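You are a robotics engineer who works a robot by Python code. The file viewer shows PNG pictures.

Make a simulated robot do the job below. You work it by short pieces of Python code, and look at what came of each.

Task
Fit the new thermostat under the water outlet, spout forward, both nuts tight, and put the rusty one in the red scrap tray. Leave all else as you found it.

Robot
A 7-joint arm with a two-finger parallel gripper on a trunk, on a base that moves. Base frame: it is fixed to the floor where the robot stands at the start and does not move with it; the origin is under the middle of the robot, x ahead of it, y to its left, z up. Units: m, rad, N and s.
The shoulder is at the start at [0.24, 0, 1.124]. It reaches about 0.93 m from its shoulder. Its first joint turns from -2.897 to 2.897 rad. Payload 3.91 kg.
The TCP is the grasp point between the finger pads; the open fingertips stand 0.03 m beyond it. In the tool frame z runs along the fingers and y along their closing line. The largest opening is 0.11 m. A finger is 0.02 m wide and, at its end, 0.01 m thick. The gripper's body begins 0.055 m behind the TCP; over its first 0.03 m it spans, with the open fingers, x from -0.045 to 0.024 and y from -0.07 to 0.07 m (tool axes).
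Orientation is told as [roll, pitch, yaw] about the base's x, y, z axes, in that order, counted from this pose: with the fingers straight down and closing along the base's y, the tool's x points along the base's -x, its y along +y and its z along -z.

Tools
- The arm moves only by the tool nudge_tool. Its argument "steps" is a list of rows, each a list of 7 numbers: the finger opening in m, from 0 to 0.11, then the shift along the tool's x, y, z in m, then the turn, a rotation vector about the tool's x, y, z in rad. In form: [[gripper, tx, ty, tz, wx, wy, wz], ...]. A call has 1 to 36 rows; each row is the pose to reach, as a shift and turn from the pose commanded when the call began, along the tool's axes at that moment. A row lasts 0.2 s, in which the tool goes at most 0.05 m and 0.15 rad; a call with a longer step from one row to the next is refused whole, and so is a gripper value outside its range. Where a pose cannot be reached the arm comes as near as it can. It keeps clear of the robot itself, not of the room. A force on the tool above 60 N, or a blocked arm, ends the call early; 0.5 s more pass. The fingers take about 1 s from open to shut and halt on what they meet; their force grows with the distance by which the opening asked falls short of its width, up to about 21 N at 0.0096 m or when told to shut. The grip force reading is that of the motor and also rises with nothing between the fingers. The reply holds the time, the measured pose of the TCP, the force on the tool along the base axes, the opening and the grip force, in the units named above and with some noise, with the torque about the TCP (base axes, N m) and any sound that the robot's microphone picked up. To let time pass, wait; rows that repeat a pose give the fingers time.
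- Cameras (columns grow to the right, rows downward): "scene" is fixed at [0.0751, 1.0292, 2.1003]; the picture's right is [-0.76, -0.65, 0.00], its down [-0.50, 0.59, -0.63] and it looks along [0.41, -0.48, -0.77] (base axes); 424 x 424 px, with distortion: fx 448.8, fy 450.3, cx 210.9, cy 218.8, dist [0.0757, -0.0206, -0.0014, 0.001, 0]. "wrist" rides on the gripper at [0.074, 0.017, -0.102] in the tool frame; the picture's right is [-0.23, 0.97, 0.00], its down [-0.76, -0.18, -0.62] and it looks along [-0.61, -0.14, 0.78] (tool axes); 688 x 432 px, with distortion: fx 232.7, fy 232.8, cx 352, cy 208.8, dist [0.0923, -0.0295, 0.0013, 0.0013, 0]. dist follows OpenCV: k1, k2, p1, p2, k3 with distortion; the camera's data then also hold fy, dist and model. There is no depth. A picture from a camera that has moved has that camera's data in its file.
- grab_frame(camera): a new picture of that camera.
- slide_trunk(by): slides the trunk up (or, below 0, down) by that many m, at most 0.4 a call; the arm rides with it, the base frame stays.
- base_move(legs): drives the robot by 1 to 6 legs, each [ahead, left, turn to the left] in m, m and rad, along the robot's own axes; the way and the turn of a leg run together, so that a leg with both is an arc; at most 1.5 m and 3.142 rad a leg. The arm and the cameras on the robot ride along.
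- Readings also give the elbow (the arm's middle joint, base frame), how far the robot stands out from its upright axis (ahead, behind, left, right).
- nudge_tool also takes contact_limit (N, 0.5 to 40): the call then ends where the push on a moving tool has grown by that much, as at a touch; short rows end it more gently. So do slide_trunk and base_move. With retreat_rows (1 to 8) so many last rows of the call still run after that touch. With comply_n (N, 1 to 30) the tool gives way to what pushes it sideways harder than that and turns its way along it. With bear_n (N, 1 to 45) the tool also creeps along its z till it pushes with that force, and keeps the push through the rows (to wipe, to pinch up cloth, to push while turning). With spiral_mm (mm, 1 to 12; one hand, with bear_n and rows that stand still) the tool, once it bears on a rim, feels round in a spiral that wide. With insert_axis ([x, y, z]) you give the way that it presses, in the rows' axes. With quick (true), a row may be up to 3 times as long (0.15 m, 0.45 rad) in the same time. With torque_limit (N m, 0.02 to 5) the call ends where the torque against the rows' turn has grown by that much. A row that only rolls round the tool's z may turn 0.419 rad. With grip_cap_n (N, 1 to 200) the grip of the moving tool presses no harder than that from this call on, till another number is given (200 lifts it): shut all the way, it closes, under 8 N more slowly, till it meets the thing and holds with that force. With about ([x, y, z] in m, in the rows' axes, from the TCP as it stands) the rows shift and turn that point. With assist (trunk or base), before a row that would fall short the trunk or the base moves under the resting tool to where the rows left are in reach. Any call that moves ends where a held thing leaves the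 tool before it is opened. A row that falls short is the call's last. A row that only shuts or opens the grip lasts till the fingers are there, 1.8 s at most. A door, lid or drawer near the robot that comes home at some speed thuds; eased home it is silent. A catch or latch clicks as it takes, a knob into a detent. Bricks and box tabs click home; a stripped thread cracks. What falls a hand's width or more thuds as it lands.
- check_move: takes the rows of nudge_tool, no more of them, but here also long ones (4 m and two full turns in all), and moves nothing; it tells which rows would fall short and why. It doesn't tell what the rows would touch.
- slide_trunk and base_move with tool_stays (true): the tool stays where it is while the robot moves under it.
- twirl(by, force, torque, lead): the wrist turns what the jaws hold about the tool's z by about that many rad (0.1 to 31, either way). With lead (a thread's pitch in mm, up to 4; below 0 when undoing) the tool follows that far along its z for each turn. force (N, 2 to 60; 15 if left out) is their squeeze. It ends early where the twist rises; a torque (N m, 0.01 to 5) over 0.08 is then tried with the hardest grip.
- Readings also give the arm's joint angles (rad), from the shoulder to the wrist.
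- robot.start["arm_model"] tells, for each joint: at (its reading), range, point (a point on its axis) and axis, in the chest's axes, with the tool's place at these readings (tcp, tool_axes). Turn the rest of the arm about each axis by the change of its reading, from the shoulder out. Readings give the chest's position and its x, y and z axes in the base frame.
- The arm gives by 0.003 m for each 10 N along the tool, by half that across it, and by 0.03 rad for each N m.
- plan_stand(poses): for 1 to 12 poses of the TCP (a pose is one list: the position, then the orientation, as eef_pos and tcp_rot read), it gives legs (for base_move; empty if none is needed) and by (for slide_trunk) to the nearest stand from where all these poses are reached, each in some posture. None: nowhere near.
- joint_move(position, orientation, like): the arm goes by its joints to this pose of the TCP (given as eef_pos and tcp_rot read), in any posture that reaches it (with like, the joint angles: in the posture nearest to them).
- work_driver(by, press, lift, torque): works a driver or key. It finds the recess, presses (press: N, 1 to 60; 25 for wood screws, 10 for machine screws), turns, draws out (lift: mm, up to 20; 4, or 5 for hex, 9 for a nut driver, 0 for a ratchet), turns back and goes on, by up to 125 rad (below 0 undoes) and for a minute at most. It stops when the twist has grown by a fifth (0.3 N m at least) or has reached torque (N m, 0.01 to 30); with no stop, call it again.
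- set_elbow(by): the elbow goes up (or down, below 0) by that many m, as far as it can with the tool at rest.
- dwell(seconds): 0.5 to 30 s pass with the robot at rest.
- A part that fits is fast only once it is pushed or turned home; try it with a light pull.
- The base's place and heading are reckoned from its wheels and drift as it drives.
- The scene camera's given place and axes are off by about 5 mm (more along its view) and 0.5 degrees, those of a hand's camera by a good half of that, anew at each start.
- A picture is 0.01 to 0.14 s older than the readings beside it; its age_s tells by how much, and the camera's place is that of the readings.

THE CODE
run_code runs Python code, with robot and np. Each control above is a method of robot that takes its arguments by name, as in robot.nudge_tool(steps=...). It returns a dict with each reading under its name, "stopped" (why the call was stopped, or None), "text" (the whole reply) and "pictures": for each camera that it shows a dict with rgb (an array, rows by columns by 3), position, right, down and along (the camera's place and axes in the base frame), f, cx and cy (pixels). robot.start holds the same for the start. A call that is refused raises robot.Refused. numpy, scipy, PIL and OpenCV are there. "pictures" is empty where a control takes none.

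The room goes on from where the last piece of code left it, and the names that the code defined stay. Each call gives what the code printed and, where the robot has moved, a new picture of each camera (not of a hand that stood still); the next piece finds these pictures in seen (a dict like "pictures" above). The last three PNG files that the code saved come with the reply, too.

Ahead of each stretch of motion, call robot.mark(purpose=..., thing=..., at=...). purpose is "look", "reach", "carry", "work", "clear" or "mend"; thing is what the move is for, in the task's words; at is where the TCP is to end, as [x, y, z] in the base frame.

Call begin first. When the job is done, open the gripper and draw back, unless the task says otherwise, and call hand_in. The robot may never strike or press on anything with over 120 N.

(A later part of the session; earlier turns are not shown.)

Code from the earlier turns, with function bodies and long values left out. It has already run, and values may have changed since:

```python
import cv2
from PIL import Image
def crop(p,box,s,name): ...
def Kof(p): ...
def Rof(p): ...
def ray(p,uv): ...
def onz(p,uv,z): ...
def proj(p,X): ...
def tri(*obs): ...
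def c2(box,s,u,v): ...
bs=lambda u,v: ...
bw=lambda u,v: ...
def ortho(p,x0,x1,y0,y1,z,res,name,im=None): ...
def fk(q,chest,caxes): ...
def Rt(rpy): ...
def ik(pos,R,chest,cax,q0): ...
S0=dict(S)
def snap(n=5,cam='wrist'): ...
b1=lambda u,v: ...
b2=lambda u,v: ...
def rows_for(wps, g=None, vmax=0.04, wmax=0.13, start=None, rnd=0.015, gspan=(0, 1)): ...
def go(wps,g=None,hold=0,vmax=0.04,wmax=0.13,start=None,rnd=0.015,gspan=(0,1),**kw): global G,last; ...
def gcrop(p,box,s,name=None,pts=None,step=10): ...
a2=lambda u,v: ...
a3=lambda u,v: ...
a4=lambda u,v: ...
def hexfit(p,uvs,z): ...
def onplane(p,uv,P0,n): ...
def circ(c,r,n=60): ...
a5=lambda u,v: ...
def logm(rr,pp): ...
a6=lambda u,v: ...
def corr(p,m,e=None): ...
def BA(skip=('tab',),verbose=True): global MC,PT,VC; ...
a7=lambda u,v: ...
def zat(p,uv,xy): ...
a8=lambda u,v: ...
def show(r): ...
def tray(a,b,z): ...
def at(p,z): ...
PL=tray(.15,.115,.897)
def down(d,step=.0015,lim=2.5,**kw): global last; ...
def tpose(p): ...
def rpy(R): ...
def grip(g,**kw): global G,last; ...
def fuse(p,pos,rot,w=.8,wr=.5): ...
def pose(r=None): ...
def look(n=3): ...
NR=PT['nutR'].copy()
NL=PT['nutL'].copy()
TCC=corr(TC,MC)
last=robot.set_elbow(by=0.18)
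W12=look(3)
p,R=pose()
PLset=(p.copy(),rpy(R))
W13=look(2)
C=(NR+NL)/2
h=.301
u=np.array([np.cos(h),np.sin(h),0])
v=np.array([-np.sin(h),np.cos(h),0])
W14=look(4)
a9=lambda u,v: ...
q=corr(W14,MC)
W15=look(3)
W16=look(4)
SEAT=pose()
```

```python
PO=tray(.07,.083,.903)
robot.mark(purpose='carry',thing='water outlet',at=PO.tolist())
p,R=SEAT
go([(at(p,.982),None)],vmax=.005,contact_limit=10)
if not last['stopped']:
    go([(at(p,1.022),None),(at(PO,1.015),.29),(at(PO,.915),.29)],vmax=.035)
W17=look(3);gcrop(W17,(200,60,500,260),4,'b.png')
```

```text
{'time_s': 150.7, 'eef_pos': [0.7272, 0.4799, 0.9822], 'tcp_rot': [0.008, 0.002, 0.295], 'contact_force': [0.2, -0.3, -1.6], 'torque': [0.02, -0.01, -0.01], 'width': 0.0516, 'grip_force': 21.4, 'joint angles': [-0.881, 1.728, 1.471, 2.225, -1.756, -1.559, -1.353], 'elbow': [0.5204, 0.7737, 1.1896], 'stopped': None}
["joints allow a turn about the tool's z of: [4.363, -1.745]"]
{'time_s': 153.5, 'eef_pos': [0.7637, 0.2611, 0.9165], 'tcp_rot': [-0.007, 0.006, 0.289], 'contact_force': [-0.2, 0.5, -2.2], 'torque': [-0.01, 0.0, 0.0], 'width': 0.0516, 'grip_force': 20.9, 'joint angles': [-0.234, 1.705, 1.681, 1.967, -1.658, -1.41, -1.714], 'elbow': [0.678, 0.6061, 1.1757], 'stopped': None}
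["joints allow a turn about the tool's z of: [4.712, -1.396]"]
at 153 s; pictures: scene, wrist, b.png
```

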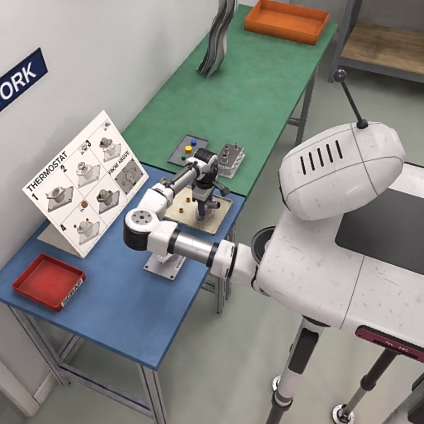

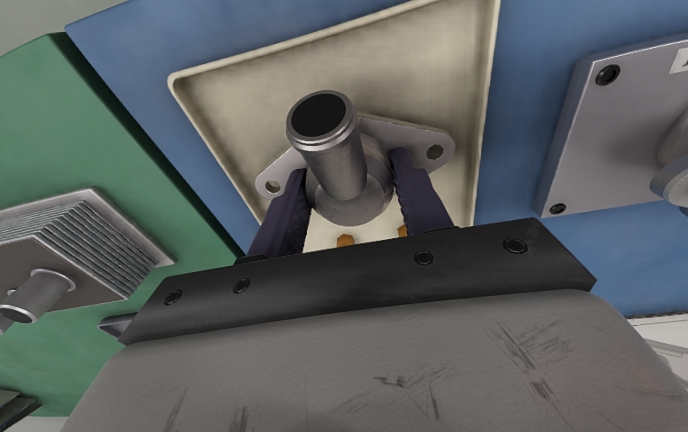

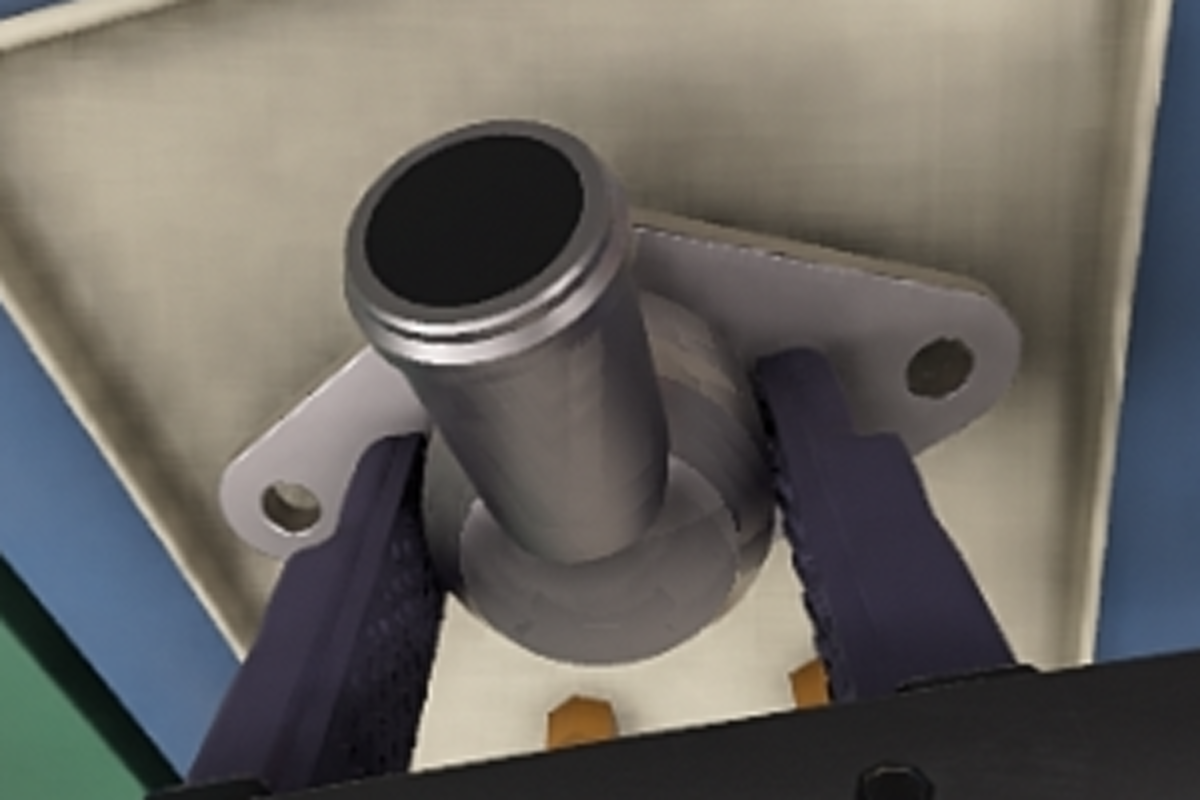

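```python
down(.02,step=.002)
p,R=pose();POset=(p.copy(),rpy(R));print(POset)
if p[2]<.907:
    robot.mark(purpose='clear',thing='water outlet',at=at(p,1.0).tolist())
    grip(.068)
    W18=look(2);gcrop(W18,(200,60,500,260),3,'a.png')
    robot.mark(purpose='reach',thing='rusty thermostat',at=at(C,.96).tolist())
    go([(at(p,1.01),.29),(at(C,1.02),-.3)])
    W19=look(4);gcrop(W19,(270,60,430,200),7,'b.png')
```

```text
{'time_s': 155.5, 'eef_pos': [0.7645, 0.2618, 0.9047], 'tcp_rot': [-0.007, 0.006, 0.289], 'contact_force': [0.0, -0.1, -1.1], 'torque': [0.0, -0.02, -0.01], 'width': 0.0516, 'grip_force': 21.2, 'joint angles': [-0.23, 1.688, 1.698, 1.962, -1.635, -1.401, -1.714], 'elbow': [0.6788, 0.6093, 1.1657], 'stopped': "stopped in row 8: the force on the tool changed by as much as was asked; the commanded pose now lies on the row's line, as far along as the tool got"}
["joints allow a turn about the tool's z of: [4.712, -1.222]", "stopped in row 8: the force on the tool changed by as much as was asked; the commanded pose now lies on the row's line, as far along as the tool got"]
(array([0.7647, 0.2615, 0.9047]), array([-0.0072,  0.0058,  0.2885]))
{'time_s': 156.3, 'eef_pos': [0.7646, 0.2617, 0.9048], 'tcp_rot': [-0.007, 0.006, 0.289], 'contact_force': [1.1, 0.8, 0.3], 'torque': [0.06, -0.01, 0.01], 'width': 0.0675, 'grip_force': 0.0, 'joint angles': [-0.23, 1.686, 1.698, 1.962, -1.635, -1.401, -1.714], 'elbow': [0.6788, 0.6093, 1.1657], 'stopped': None}
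['mean force: [0.23, -0.11, -0.56]', "joints allow a turn about the tool's z of: [4.712, -1.222]"]
{'time_s': 158.7, 'eef_pos': [0.7249, 0.4788, 1.0203], 'tcp_rot': [0.001, -0.003, -0.293], 'contact_force': [1.1, 0.3, 0.4], 'torque': [0.03, 0.04, -0.03], 'width': 0.0675, 'grip_force': 0.1, 'joint angles': [-0.878, 1.709, 1.353, 2.206, -1.81, -1.66, -0.768], 'elbow': [0.5218, 0.778, 1.1821], 'stopped': None}
["joints allow a turn about the tool's z of: [3.84, -2.269]"]
at 159 s; pictures: scene, wrist, a.png, b.png
```

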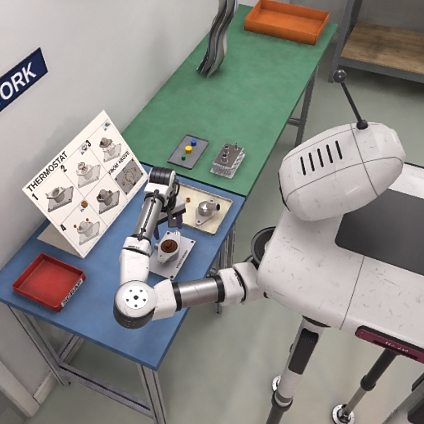

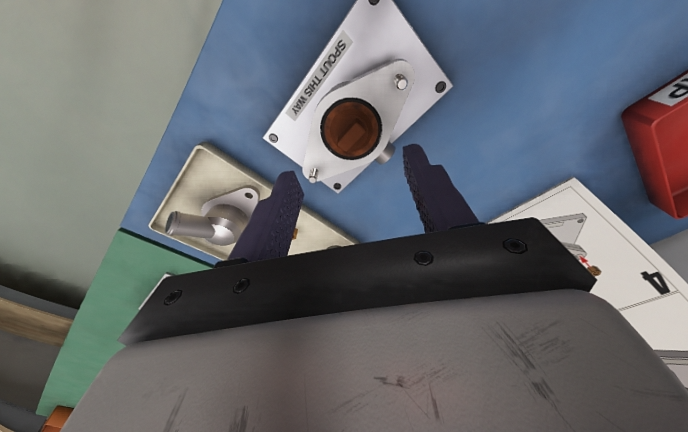

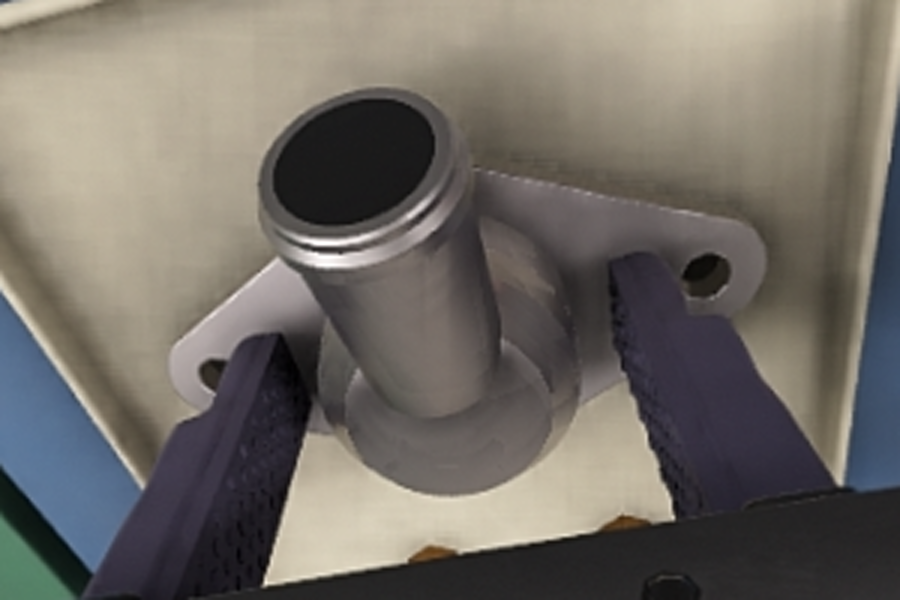

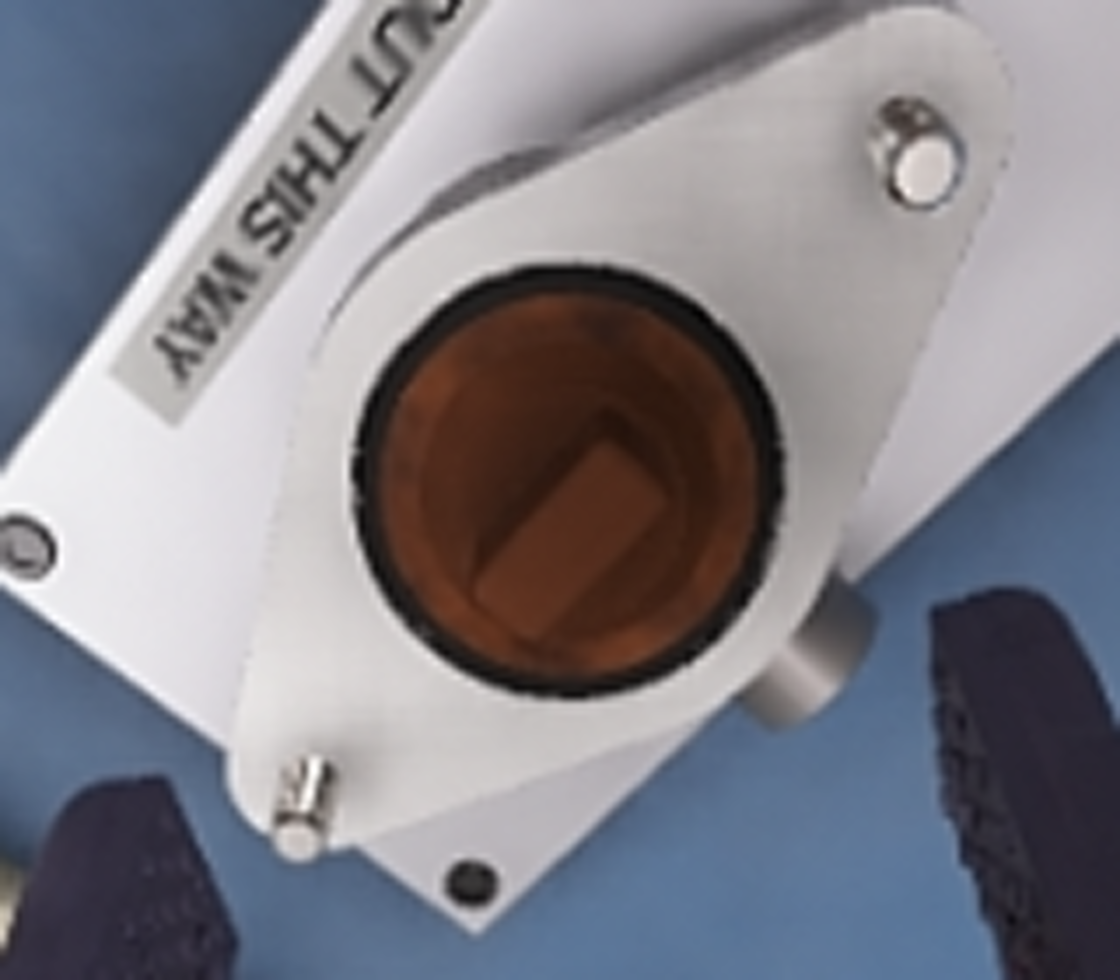

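```python
aa=lambda u,v:c2((270,60),7,u,v);q=corr(W19,MC)
print('studs',zat(q,aa(297,842),NR),zat(q,aa(923,170),NL))
def cfit(p,uvs,z):
    X=np.array([onz(p,uv,z) for uv in uvs]);A=np.c_[2*X[:,:2],np.ones(len(X))];s=np.linalg.lstsq(A,(X[:,:2]**2).sum(1),rcond=None)[0]
    return s[:2],np.sqrt(s[2]+s[0]**2+s[1]**2)
ring=[aa(570,262),aa(784,478),aa(570,698),aa(351,480),aa(418,325),aa(722,328),aa(720,635),aa(415,635)]
for z in(.914,.916,.918): print(z,cfit(q,ring,z))
top=[aa(607,438),aa(668,503),aa(533,645),aa(472,585)]
c=zat(q,np.mean(top,0),C);print('top',c)
X=np.array([onz(q,t,c[2]) for t in top]);print((X-C)@np.c_[u,v])
d=X[0]+X[1]-X[2]-X[3];print('yaw',np.arctan2(d[1],d[0])-np.pi/2)
# new thermostat
t9=lambda u,v:c2((570,175),9,u,v);t2=lambda u,v:c2((205,205),10,u,v)
r9=[t9(328,780),t9(440,850),t9(440,640),t9(600,573),t9(770,552),t9(895,625),t9(830,720)]
r2=[t2(125,335),t2(280,230),t2(430,277),t2(523,395),t2(400,497),t2(170,430),t2(480,470)]
for z in(.886,.888,.890,.892):print(z,cfit(VC['W9'],r9,z),cfit(VC['W2'],r2,z))
print(tri((VC['W9'],t9(738,822)),(VC['W2'],t2(287,462))))
for z in (.912,):print([onz(VC['W9'],t9(*x),z) for x in[(668,788),(778,752),(806,850),(700,888)]],[onz(VC['W2'],t2(*x),z) for x in[(190,455),(345,425),(385,465),(228,497)]])
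```

```text
studs [0.7427 0.4273 0.9328] [0.7114 0.5308 0.9298]
0.914 (array([0.7271, 0.4788]), np.float64(0.027601787492943657))
0.916 (array([0.7265, 0.4791]), np.float64(0.02733753882197815))
0.918 (array([0.7258, 0.4795]), np.float64(0.0270732901510135))
top [0.7272 0.479  0.928 ]
[[-0.0054  0.0119]
 [ 0.0052  0.0113]
 [ 0.0053 -0.0131]
 [-0.0055 -0.0123]]
yaw 0.2981223498042316
0.886 (array([0.935 , 0.2658]), np.float64(0.028606222671912238)) (array([0.9367, 0.2699]), np.float64(0.02779329127749005))
0.888 (array([0.9329, 0.2694]), np.float64(0.028303990274359467)) (array([0.9345, 0.2711]), np.float64(0.02756811164930509))
0.89 (array([0.9309, 0.2729]), np.float64(0.02800175787684758)) (array([0.9324, 0.2723]), np.float64(0.027342932021128828))
0.892 (array([0.9289, 0.2764]), np.float64(0.027699525479290738)) (array([0.9302, 0.2736]), np.float64(0.027117752392937167))
(array([0.9297, 0.2751, 0.9088]), [0.0005, 0.0005])
[array([0.9173, 0.2925, 0.912 ]), array([0.9266, 0.2947, 0.912 ]), array([0.9334, 0.2726, 0.912 ]), array([0.9242, 0.2693, 0.912 ])] [array([0.9257, 0.2648, 0.912 ]), array([0.919 , 0.2862, 0.912 ]), array([0.9269, 0.2897, 0.912 ]), array([0.9341, 0.2675, 0.912 ])]
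at 159 s; pictures: none, as the robot has not moved
```

```python
yT=-1.272
go([(at(C,.972),yT)],g=.026,wmax=.14)
W20=look(4);c=gcrop(W20,(280,95,420,225),8);Image.fromarray((255*(c/255.)**.65).astype(np.uint8)).save('b.png')
```

```text
{'time_s': 160.8, 'eef_pos': [0.7269, 0.4773, 0.9712], 'tcp_rot': [0.004, 0.003, -1.274], 'contact_force': [-0.3, 0.3, -0.1], 'torque': [0.04, -0.02, 0.0], 'width': 0.0264, 'grip_force': 0.0, 'joint angles': [-0.866, 1.587, 1.436, 2.234, -1.662, -1.67, 0.194], 'elbow': [0.5292, 0.7765, 1.1387], 'stopped': None}
["joints allow a turn about the tool's z of: [2.793, -3.142]"]
at 161 s; pictures: scene, wrist, b.png
```

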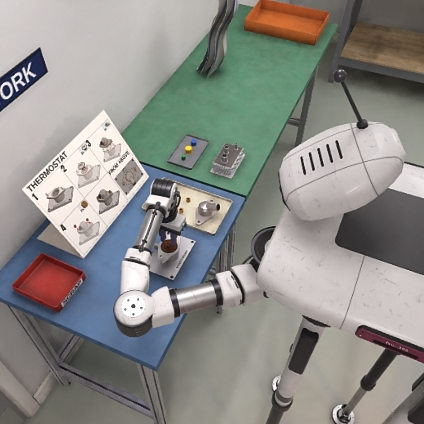

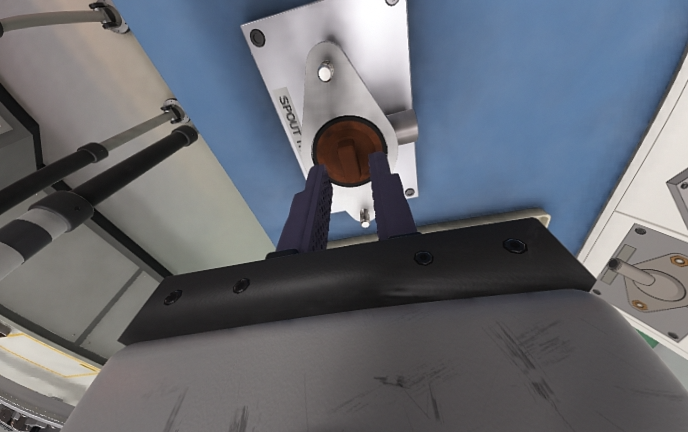

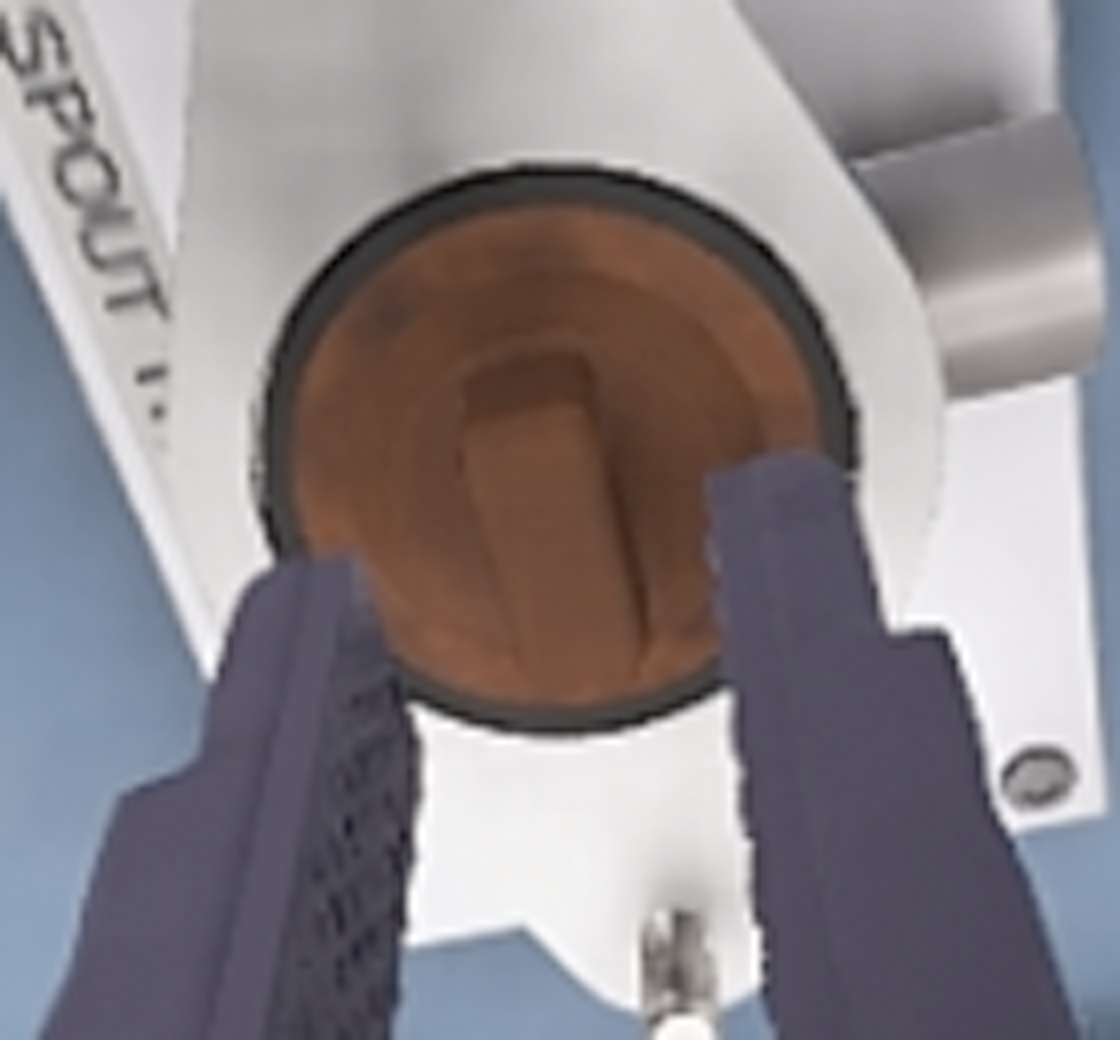

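```python
ab=lambda u,v:c2((280,95),8,u,v);q2=corr(W20,MC)
A=tri((q,aa(607,438)),(q2,ab(466,422)));B=tri((q,aa(668,503)),(q2,ab(585,398)));print(A,B)
print('foot',tri((q,aa(605,407)),(q2,ab(468,375))),zat(q2,ab(468,375),A[0]),zat(q2,ab(588,352),B[0]))
print(zat(q2,ab(525,410),C+.012*v),zat(q2,ab(528,363),C+.012*v))
ring2=[ab(560,162),ab(860,440),ab(565,738),ab(255,470),ab(345,255),ab(770,240),ab(420,703),ab(725,692)]
for z in(.914,.916,.918): print(z,cfit(q2,ring2,z))
print(zat(q2,(324.5,74.5),NL),zat(q2,(365.3,224),NR))
```

```text
(array([0.7185, 0.4889, 0.9298]), [0.0004, 0.0004]) (array([0.7281, 0.4918, 0.931 ]), [0.0002, 0.0002])
foot (array([0.7182, 0.4889, 0.92  ]), [0.0006, 0.0006]) [0.7186 0.4889 0.921 ] [0.7286 0.4918 0.922 ]
[0.7235 0.4907 0.9318] [0.7236 0.4907 0.9221]
0.914 (array([0.7272, 0.4765]), np.float64(0.027805348783145365))
0.916 (array([0.7271, 0.4774]), np.float64(0.027458813535391577))
0.918 (array([0.7271, 0.4783]), np.float64(0.027112278287644925))
[0.7118 0.5305 0.9427] [0.7426 0.4277 0.9351]
at 161 s; pictures: none, as the robot has not moved
```

```python
CT=np.array([.7272,.4789,0])
go([(at(CT,.9532),yT)],vmax=.006,contact_limit=4)
grip(0.0)
W21=look(3);TSEAT=pose();print(TSEAT[0],rpy(TSEAT[1]))
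c=gcrop(W21,(280,95,420,225),6);Image.fromarray((255*(c/255.)**.65).astype(np.uint8)).save('a.png')
if .006<last['width']<.013:
    robot.mark(purpose='carry',thing='rusty thermostat',at=[.93,.80,.93])
    go([(at(TSEAT[0],.99),None)],vmax=.006,contact_limit=10)
    W22=look(3);gcrop(W22,(280,80,420,225),6,'b.png')
```

```text
{'time_s': 162.1, 'eef_pos': [0.7284, 0.4796, 0.9533], 'tcp_rot': [0.002, 0.003, -1.274], 'contact_force': [1.3, 0.1, -0.4], 'torque': [-0.03, -0.04, 0.02], 'width': 0.0264, 'grip_force': 0.1, 'joint angles': [-0.871, 1.56, 1.477, 2.236, -1.618, -1.655, 0.201], 'elbow': [0.5283, 0.7795, 1.1279], 'stopped': None}
["joints allow a turn about the tool's z of: [2.793, -3.142]"]
{'time_s': 163.1, 'eef_pos': [0.7272, 0.4804, 0.954], 'tcp_rot': [-0.004, -0.001, -1.275], 'contact_force': [0.2, -0.1, 0.8], 'torque': [-0.06, 0.02, 0.0], 'width': 0.0113, 'grip_force': 21.3, 'joint angles': [-0.874, 1.559, 1.477, 2.234, -1.623, -1.655, 0.204], 'elbow': [0.5246, 0.7759, 1.1239], 'stopped': None}
['mean force: [0.02, -0.14, 0.1]', "joints allow a turn about the tool's z of: [2.793, -3.142]"]
[0.7271 0.4801 0.954 ] [-0.0048 -0.0006 -1.2746]
{'time_s': 165.2, 'eef_pos': [0.7276, 0.4806, 0.9894], 'tcp_rot': [-0.004, -0.001, -1.275], 'contact_force': [1.4, 0.2, -0.6], 'torque': [-0.02, -0.02, 0.0], 'width': 0.0113, 'grip_force': 20.8, 'joint angles': [-0.869, 1.606, 1.396, 2.218, -1.707, -1.689, 0.206], 'elbow': [0.5253, 0.7746, 1.1509], 'stopped': None}
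["joints allow a turn about the tool's z of: [2.793, -3.316]"]
at 165 s; pictures: scene, wrist, a.png, b.png
```

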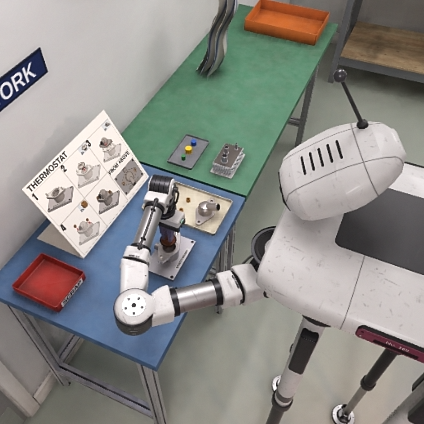

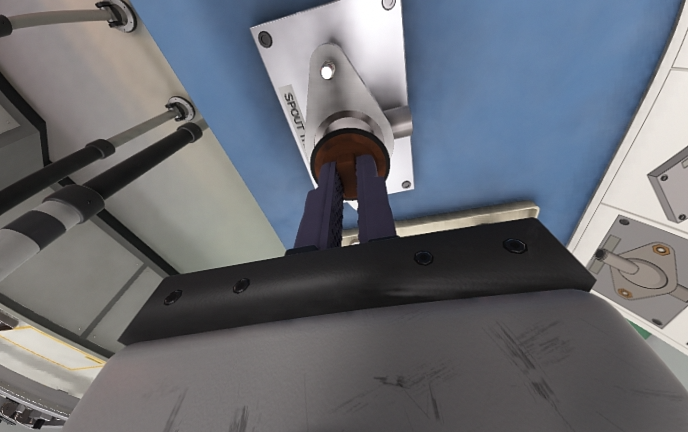

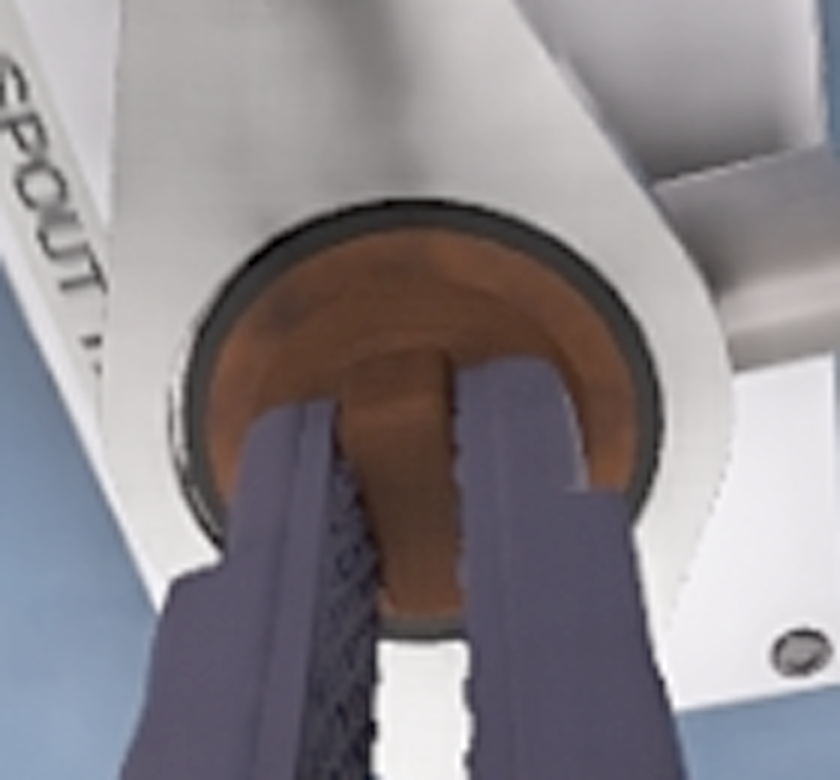

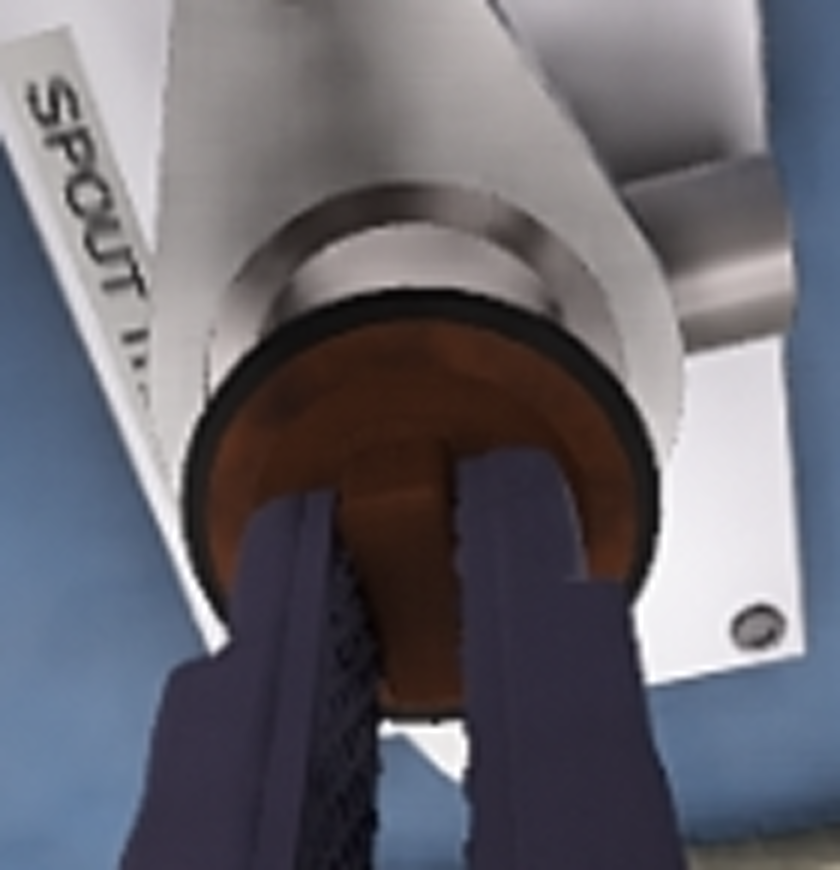

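```python
rc=np.mean([onz(S0,uv,.90) for uv in[(42,254),(85,273),(58,307),(12,286)]],0)+[-.009,.009,0];print(rc)
print(onz(corr(W19,MC),(623,113),.90),onz(corr(W14,MC),(657,240),.90),[onz(S0,uv,.90)+[-.009,.009,0] for uv in[(85,273),(58,307)]])
robot.mark(purpose='carry',thing='rusty thermostat',at=at(rc,.925).tolist())
p,_=pose()
go([(at(p,1.035),yT),(at(rc,1.02),yT),(at(rc,.945),yT)])
W23=look(3)
gcrop(W23,(150,20,550,280),3,'b.png',proj(corr(W23,MC),circ(at(rc,.863),.028)))
```

```text
[0.9272 0.8008 0.9   ]
[0.8414 0.6888 0.9   ] [0.8311 0.8352 0.9   ] [array([0.8625, 0.7155, 0.9   ]), array([0.8299, 0.842 , 0.9   ])]
{'time_s': 168.4, 'eef_pos': [0.9261, 0.8035, 0.9465], 'tcp_rot': [0.001, 0.001, -1.272], 'contact_force': [-0.6, 0.6, -1.0], 'torque': [-0.01, 0.01, -0.01], 'width': 0.0113, 'grip_force': 21.2, 'joint angles': [-0.726, 1.576, 1.511, 0.97, -1.539, -1.621, 1.325], 'elbow': [0.569, 0.7497, 1.1364], 'stopped': None}
["joints allow a turn about the tool's z of: [1.571, -4.189]"]
at 168 s; pictures: scene, wrist, b.png
```

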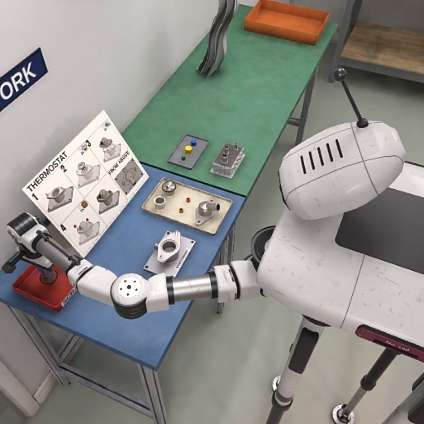

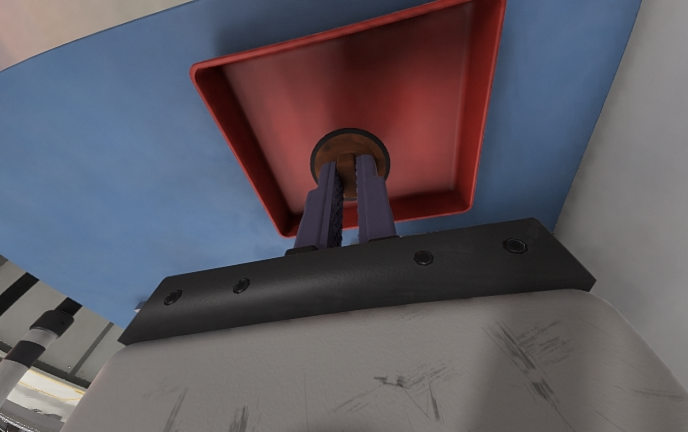

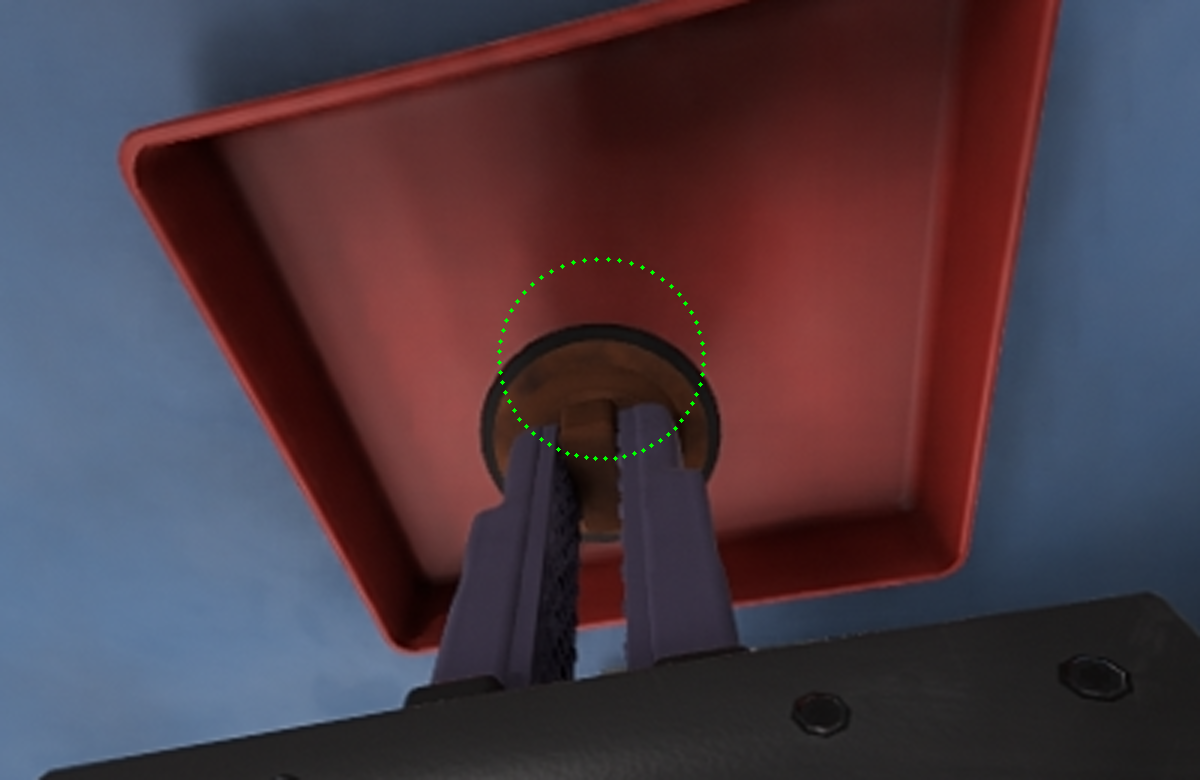

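```python
S1=snap(4,'scene');gcrop(S1,(135,170,240,290),8,'c.png')
down(.04,step=.003)
p,_=pose()
TN=np.array([.9315,.2726,.89])
if last['stopped']:
    robot.mark(purpose='clear',thing='rusty thermostat',at=at(p,1.0).tolist())
    grip(.028)
    W24=look(2);gcrop(W24,(250,80,450,240),4,'a.png')
    robot.mark(purpose='reach',thing='new thermostat',at=at(TN,.927).tolist())
    go([(at(p,1.0),yT),([.86,.60,1.02],yT),(at(TN,1.0),yT),(at(TN,.95),yT)],rnd=.02)
    W25=look(4);gcrop(W25,(280,95,420,225),8,'b.png')
```

```text
{'time_s': 170.6, 'eef_pos': [0.9273, 0.8021, 0.9284], 'tcp_rot': [0.001, 0.001, -1.272], 'contact_force': [0.9, -0.4, -0.7], 'torque': [0.02, -0.02, -0.01], 'width': 0.0113, 'grip_force': 21.0, 'joint angles': [-0.728, 1.545, 1.517, 0.977, -1.517, -1.6, 1.319], 'elbow': [0.5689, 0.7508, 1.1237], 'stopped': "stopped in row 9: the force on the tool changed by as much as was asked; the commanded pose now lies on the row's line, as far along as the tool got"}
["joints allow a turn about the tool's z of: [1.571, -4.363]", "stopped in row 9: the force on the tool changed by as much as was asked; the commanded pose now lies on the row's line, as far along as the tool got"]
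{'time_s': 171.6, 'eef_pos': [0.9272, 0.8021, 0.9284], 'tcp_rot': [0.001, 0.001, -1.272], 'contact_force': [1.3, -0.3, -0.8], 'torque': [0.01, -0.05, 0.01], 'width': 0.0282, 'grip_force': 0.0, 'joint angles': [-0.728, 1.545, 1.517, 0.977, -1.517, -1.602, 1.319], 'elbow': [0.5689, 0.7508, 1.1237], 'stopped': None}
['mean force: [0.12, 0.06, 0.29]', "joints allow a turn about the tool's z of: [1.571, -4.363]"]
{'time_s': 175.7, 'eef_pos': [0.9313, 0.2714, 0.9484], 'tcp_rot': [0.001, 0.003, -1.272], 'contact_force': [-0.2, 0.3, 0.6], 'torque': [0.01, 0.01, -0.02], 'width': 0.0282, 'grip_force': 0.0, 'joint angles': [-0.052, 1.58, 1.534, 1.321, -1.569, -1.611, 0.297], 'elbow': [0.7012, 0.5506, 1.138], 'stopped': None}
["joints allow a turn about the tool's z of: [2.618, -3.316]"]
at 176 s; pictures: scene, wrist, c.png, a.png, b.png
```

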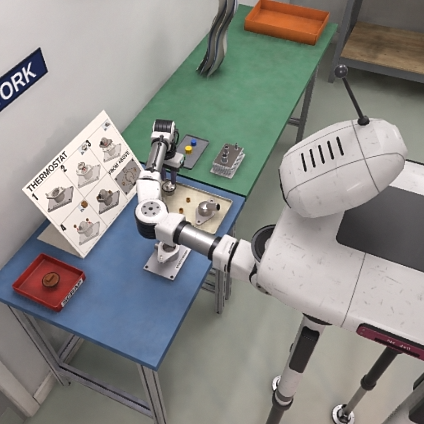

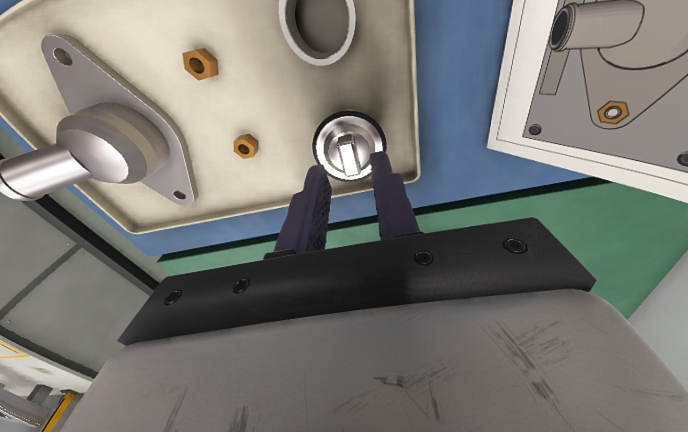

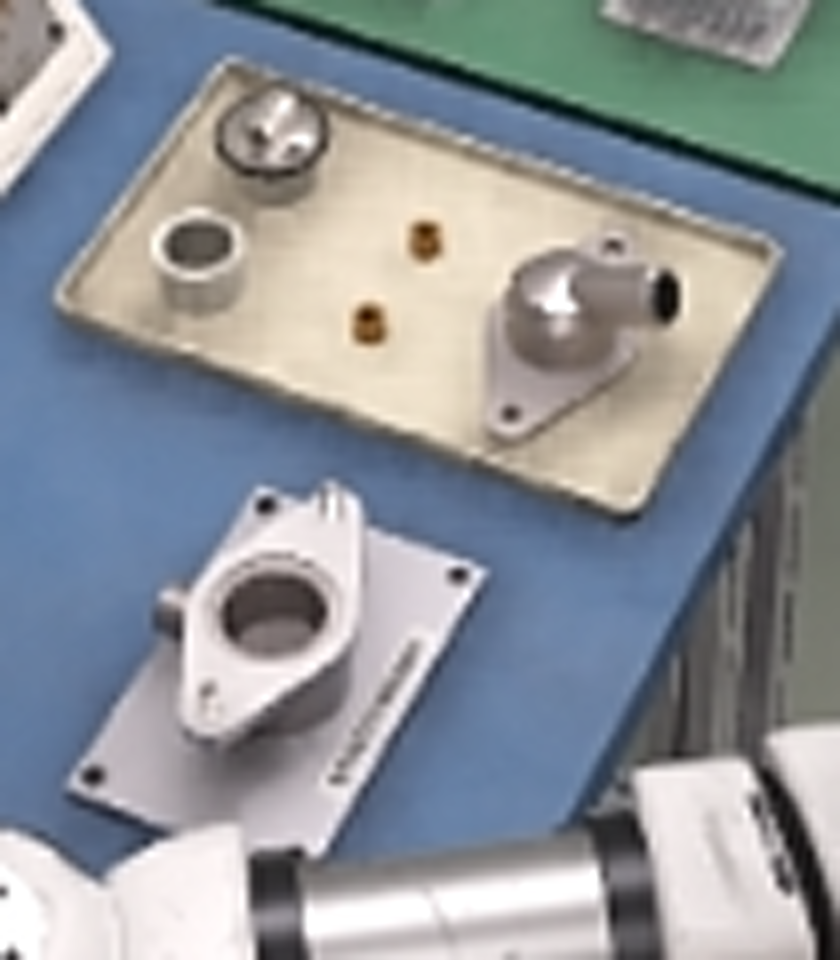

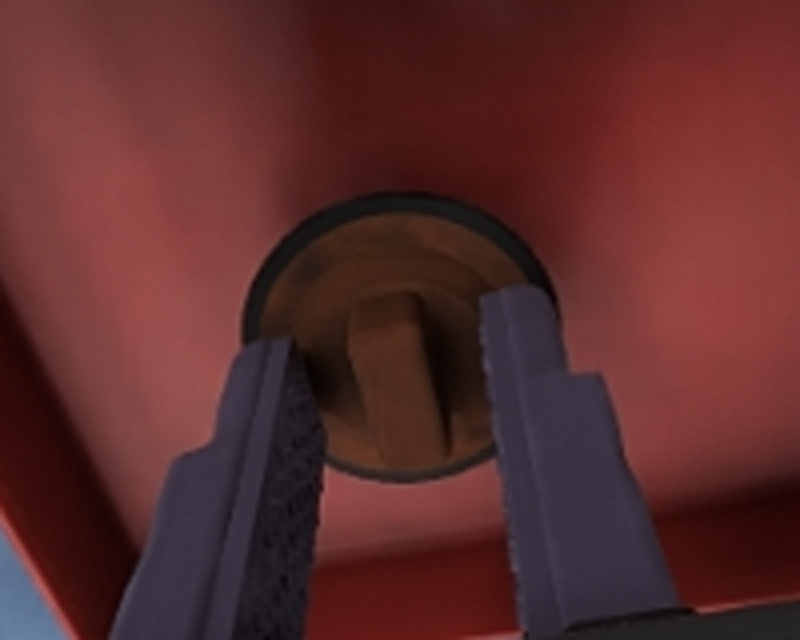

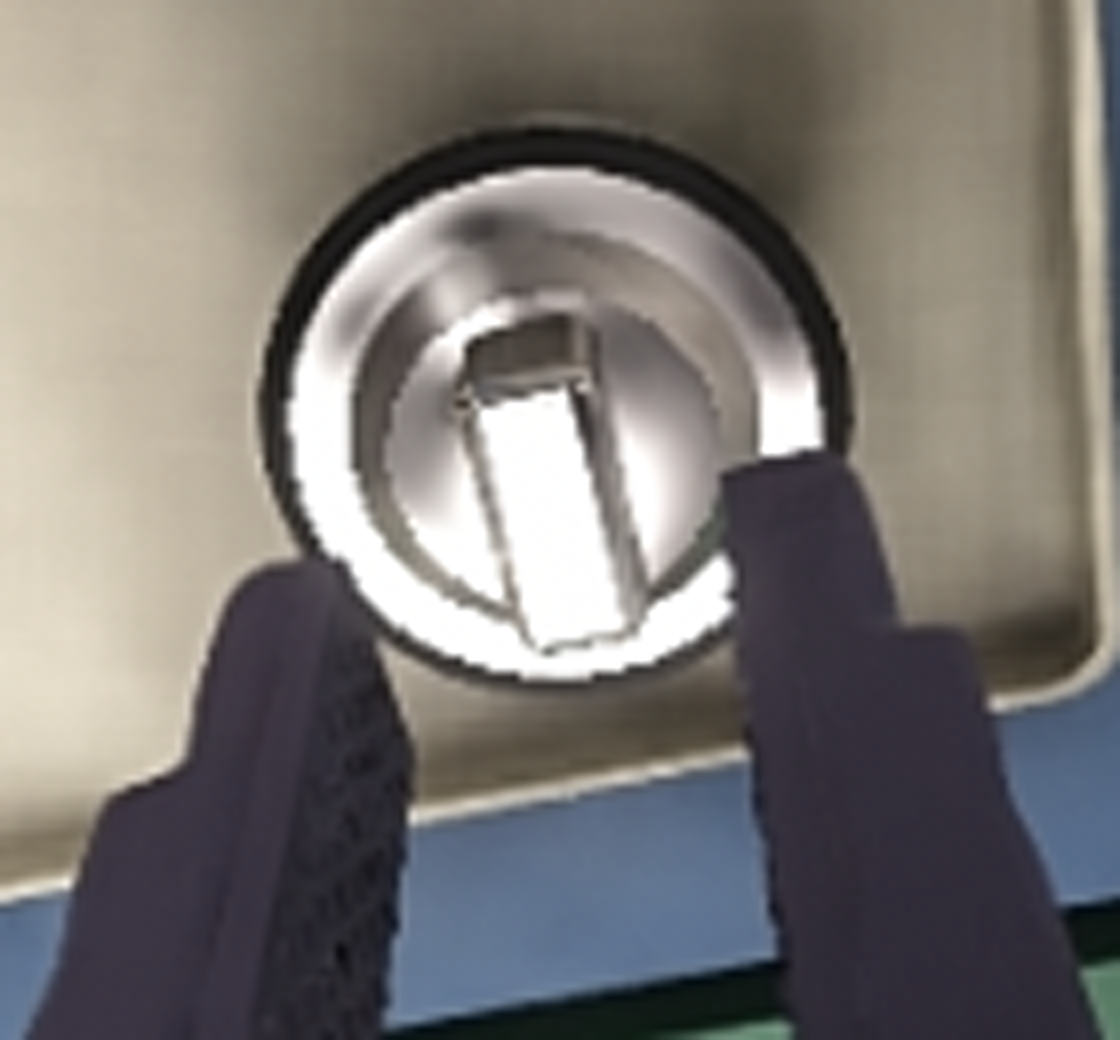

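```python
q3=corr(W25,MC)
# inner edge of the black seal: same feature on both thermostats
inN=[ab(560,167),ab(823,420),ab(560,679),ab(286,430),ab(360,248),ab(750,235),ab(400,630),ab(715,628)]
inO=[ab(560,205),ab(822,435),ab(565,705),ab(292,465),ab(365,280),ab(745,270),ab(410,665),ab(715,660)]
for z in(.916,.918,.920):print('old',z,cfit(q2,inO,z))
for z in(.888,.890,.892,.894):print('new',z,cfit(q3,inN,z))
top=[ab(460,405),ab(585,380),ab(640,632),ab(530,657)]
for z in(.904,.906):
    X=np.array([onz(q3,t,z) for t in top]);d=X[0]+X[1]-X[2]-X[3];print(X.mean(0),np.arctan2(d[1],d[0])-np.pi)
def dark_ring(p,c,z,r0=.0205,r1=.031,angs=None):
    # sub-pixel middle of the dark seal along radial lines
    g=cv2.cvtColor(p['rgb'],cv2.COLOR_RGB2GRAY).astype(np.float32);out=[]
    for a in angs:
        rr=np.linspace(r0,r1,60);X=np.array([c[0],c[1],z])+np.outer(rr,[np.cos(a),np.sin(a),0]);uv=proj(p,X).astype(np.float32)
        val=cv2.remap(g,uv[None,:,0],uv[None,:,1],cv2.INTER_CUBIC)[0];out.append(uv[np.argmax(np.diff(val))])
    return out
ac=lambda u,v:c2((280,95),6,u,v)
T21=dict(TCC);T21['rgb']=W21['rgb']
for z in(.035,.036,.037):print('old in hand',z,cfit(TCC,[ac(420,228),ac(637,420),ac(205,430),ac(420,618),ac(268,285),ac(575,280)],z))
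```

```text
old 0.916 (array([0.7269, 0.4777]), np.float64(0.02416405101188162))
old 0.918 (array([0.7269, 0.4786]), np.float64(0.023859096269642634))
old 0.92 (array([0.7268, 0.4795]), np.float64(0.0235541415273924))
new 0.888 (array([0.9311, 0.2724]), np.float64(0.02478259028814862))
new 0.89 (array([0.931 , 0.2733]), np.float64(0.024478623760266625))
new 0.892 (array([0.931 , 0.2742]), np.float64(0.02417465723241603))
new 0.894 (array([0.931, 0.275]), np.float64(0.023870690704538445))
[0.931  0.2724 0.904 ] -1.2875864794125322
[0.931  0.2734 0.906 ] -1.2875864794125351
old in hand 0.035 (array([-0.0001,  0.0003]), np.float64(0.02376549959351263))
old in hand 0.036 (array([-0.0006,  0.0001]), np.float64(0.023937962083241053))
old in hand 0.037 (array([-0.0011, -0.    ]), np.float64(0.024110424572969476))
at 176 s; pictures: none, as the robot has not moved
```

```python
TN=np.array([.931,.2739,.892])
go([(at(TN,.94),-1.285),(at(TN,.9278),-1.285)],vmax=.006,rnd=.002,contact_limit=4)
grip(0.0)
W26=look(3);gcrop(W26,(280,95,420,225),6,'a.png');p,_=pose()
if .006<last['width']<.013:
    robot.mark(purpose='carry',thing='new thermostat',at=at(CT,.954).tolist())
    go([(at(p,.963),None)],vmax=.008,contact_limit=8)
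    W27=look(3);gcrop(W27,(280,95,420,225),6,'b.png')
```

```text
{'time_s': 177.2, 'eef_pos': [0.9304, 0.2758, 0.9278], 'tcp_rot': [0.003, -0.004, -1.283], 'contact_force': [-0.3, 0.7, 0.6], 'torque': [-0.03, -0.01, 0.02], 'width': 0.0282, 'grip_force': 0.0, 'joint angles': [-0.068, 1.546, 1.546, 1.34, -1.539, -1.581, 0.304], 'elbow': [0.6999, 0.5555, 1.1291], 'stopped': None}
["joints allow a turn about the tool's z of: [2.618, -3.316]"]
{'time_s': 177.9, 'eef_pos': [0.9305, 0.2759, 0.9279], 'tcp_rot': [0.002, -0.004, -1.283], 'contact_force': [0.1, 0.2, -0.4], 'torque': [0.04, 0.02, 0.01], 'width': 0.0114, 'grip_force': 21.4, 'joint angles': [-0.068, 1.546, 1.546, 1.339, -1.539, -1.581, 0.305], 'elbow': [0.6999, 0.5555, 1.1291], 'stopped': None}
['mean force: [-0.03, -0.04, -0.17]', "joints allow a turn about the tool's z of: [2.618, -3.316]"]
{'time_s': 179.9, 'eef_pos': [0.9307, 0.275, 0.9639], 'tcp_rot': [0.003, -0.004, -1.283], 'contact_force': [0.1, 1.0, -0.8], 'torque': [0.01, 0.02, 0.02], 'width': 0.0111, 'grip_force': 21.0, 'joint angles': [-0.066, 1.581, 1.511, 1.335, -1.564, -1.623, 0.305], 'elbow': [0.7015, 0.5531, 1.1464], 'stopped': None}
["joints allow a turn about the tool's z of: [2.618, -3.316]"]
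at 180 s; pictures: scene, wrist, a.png, b.png
```

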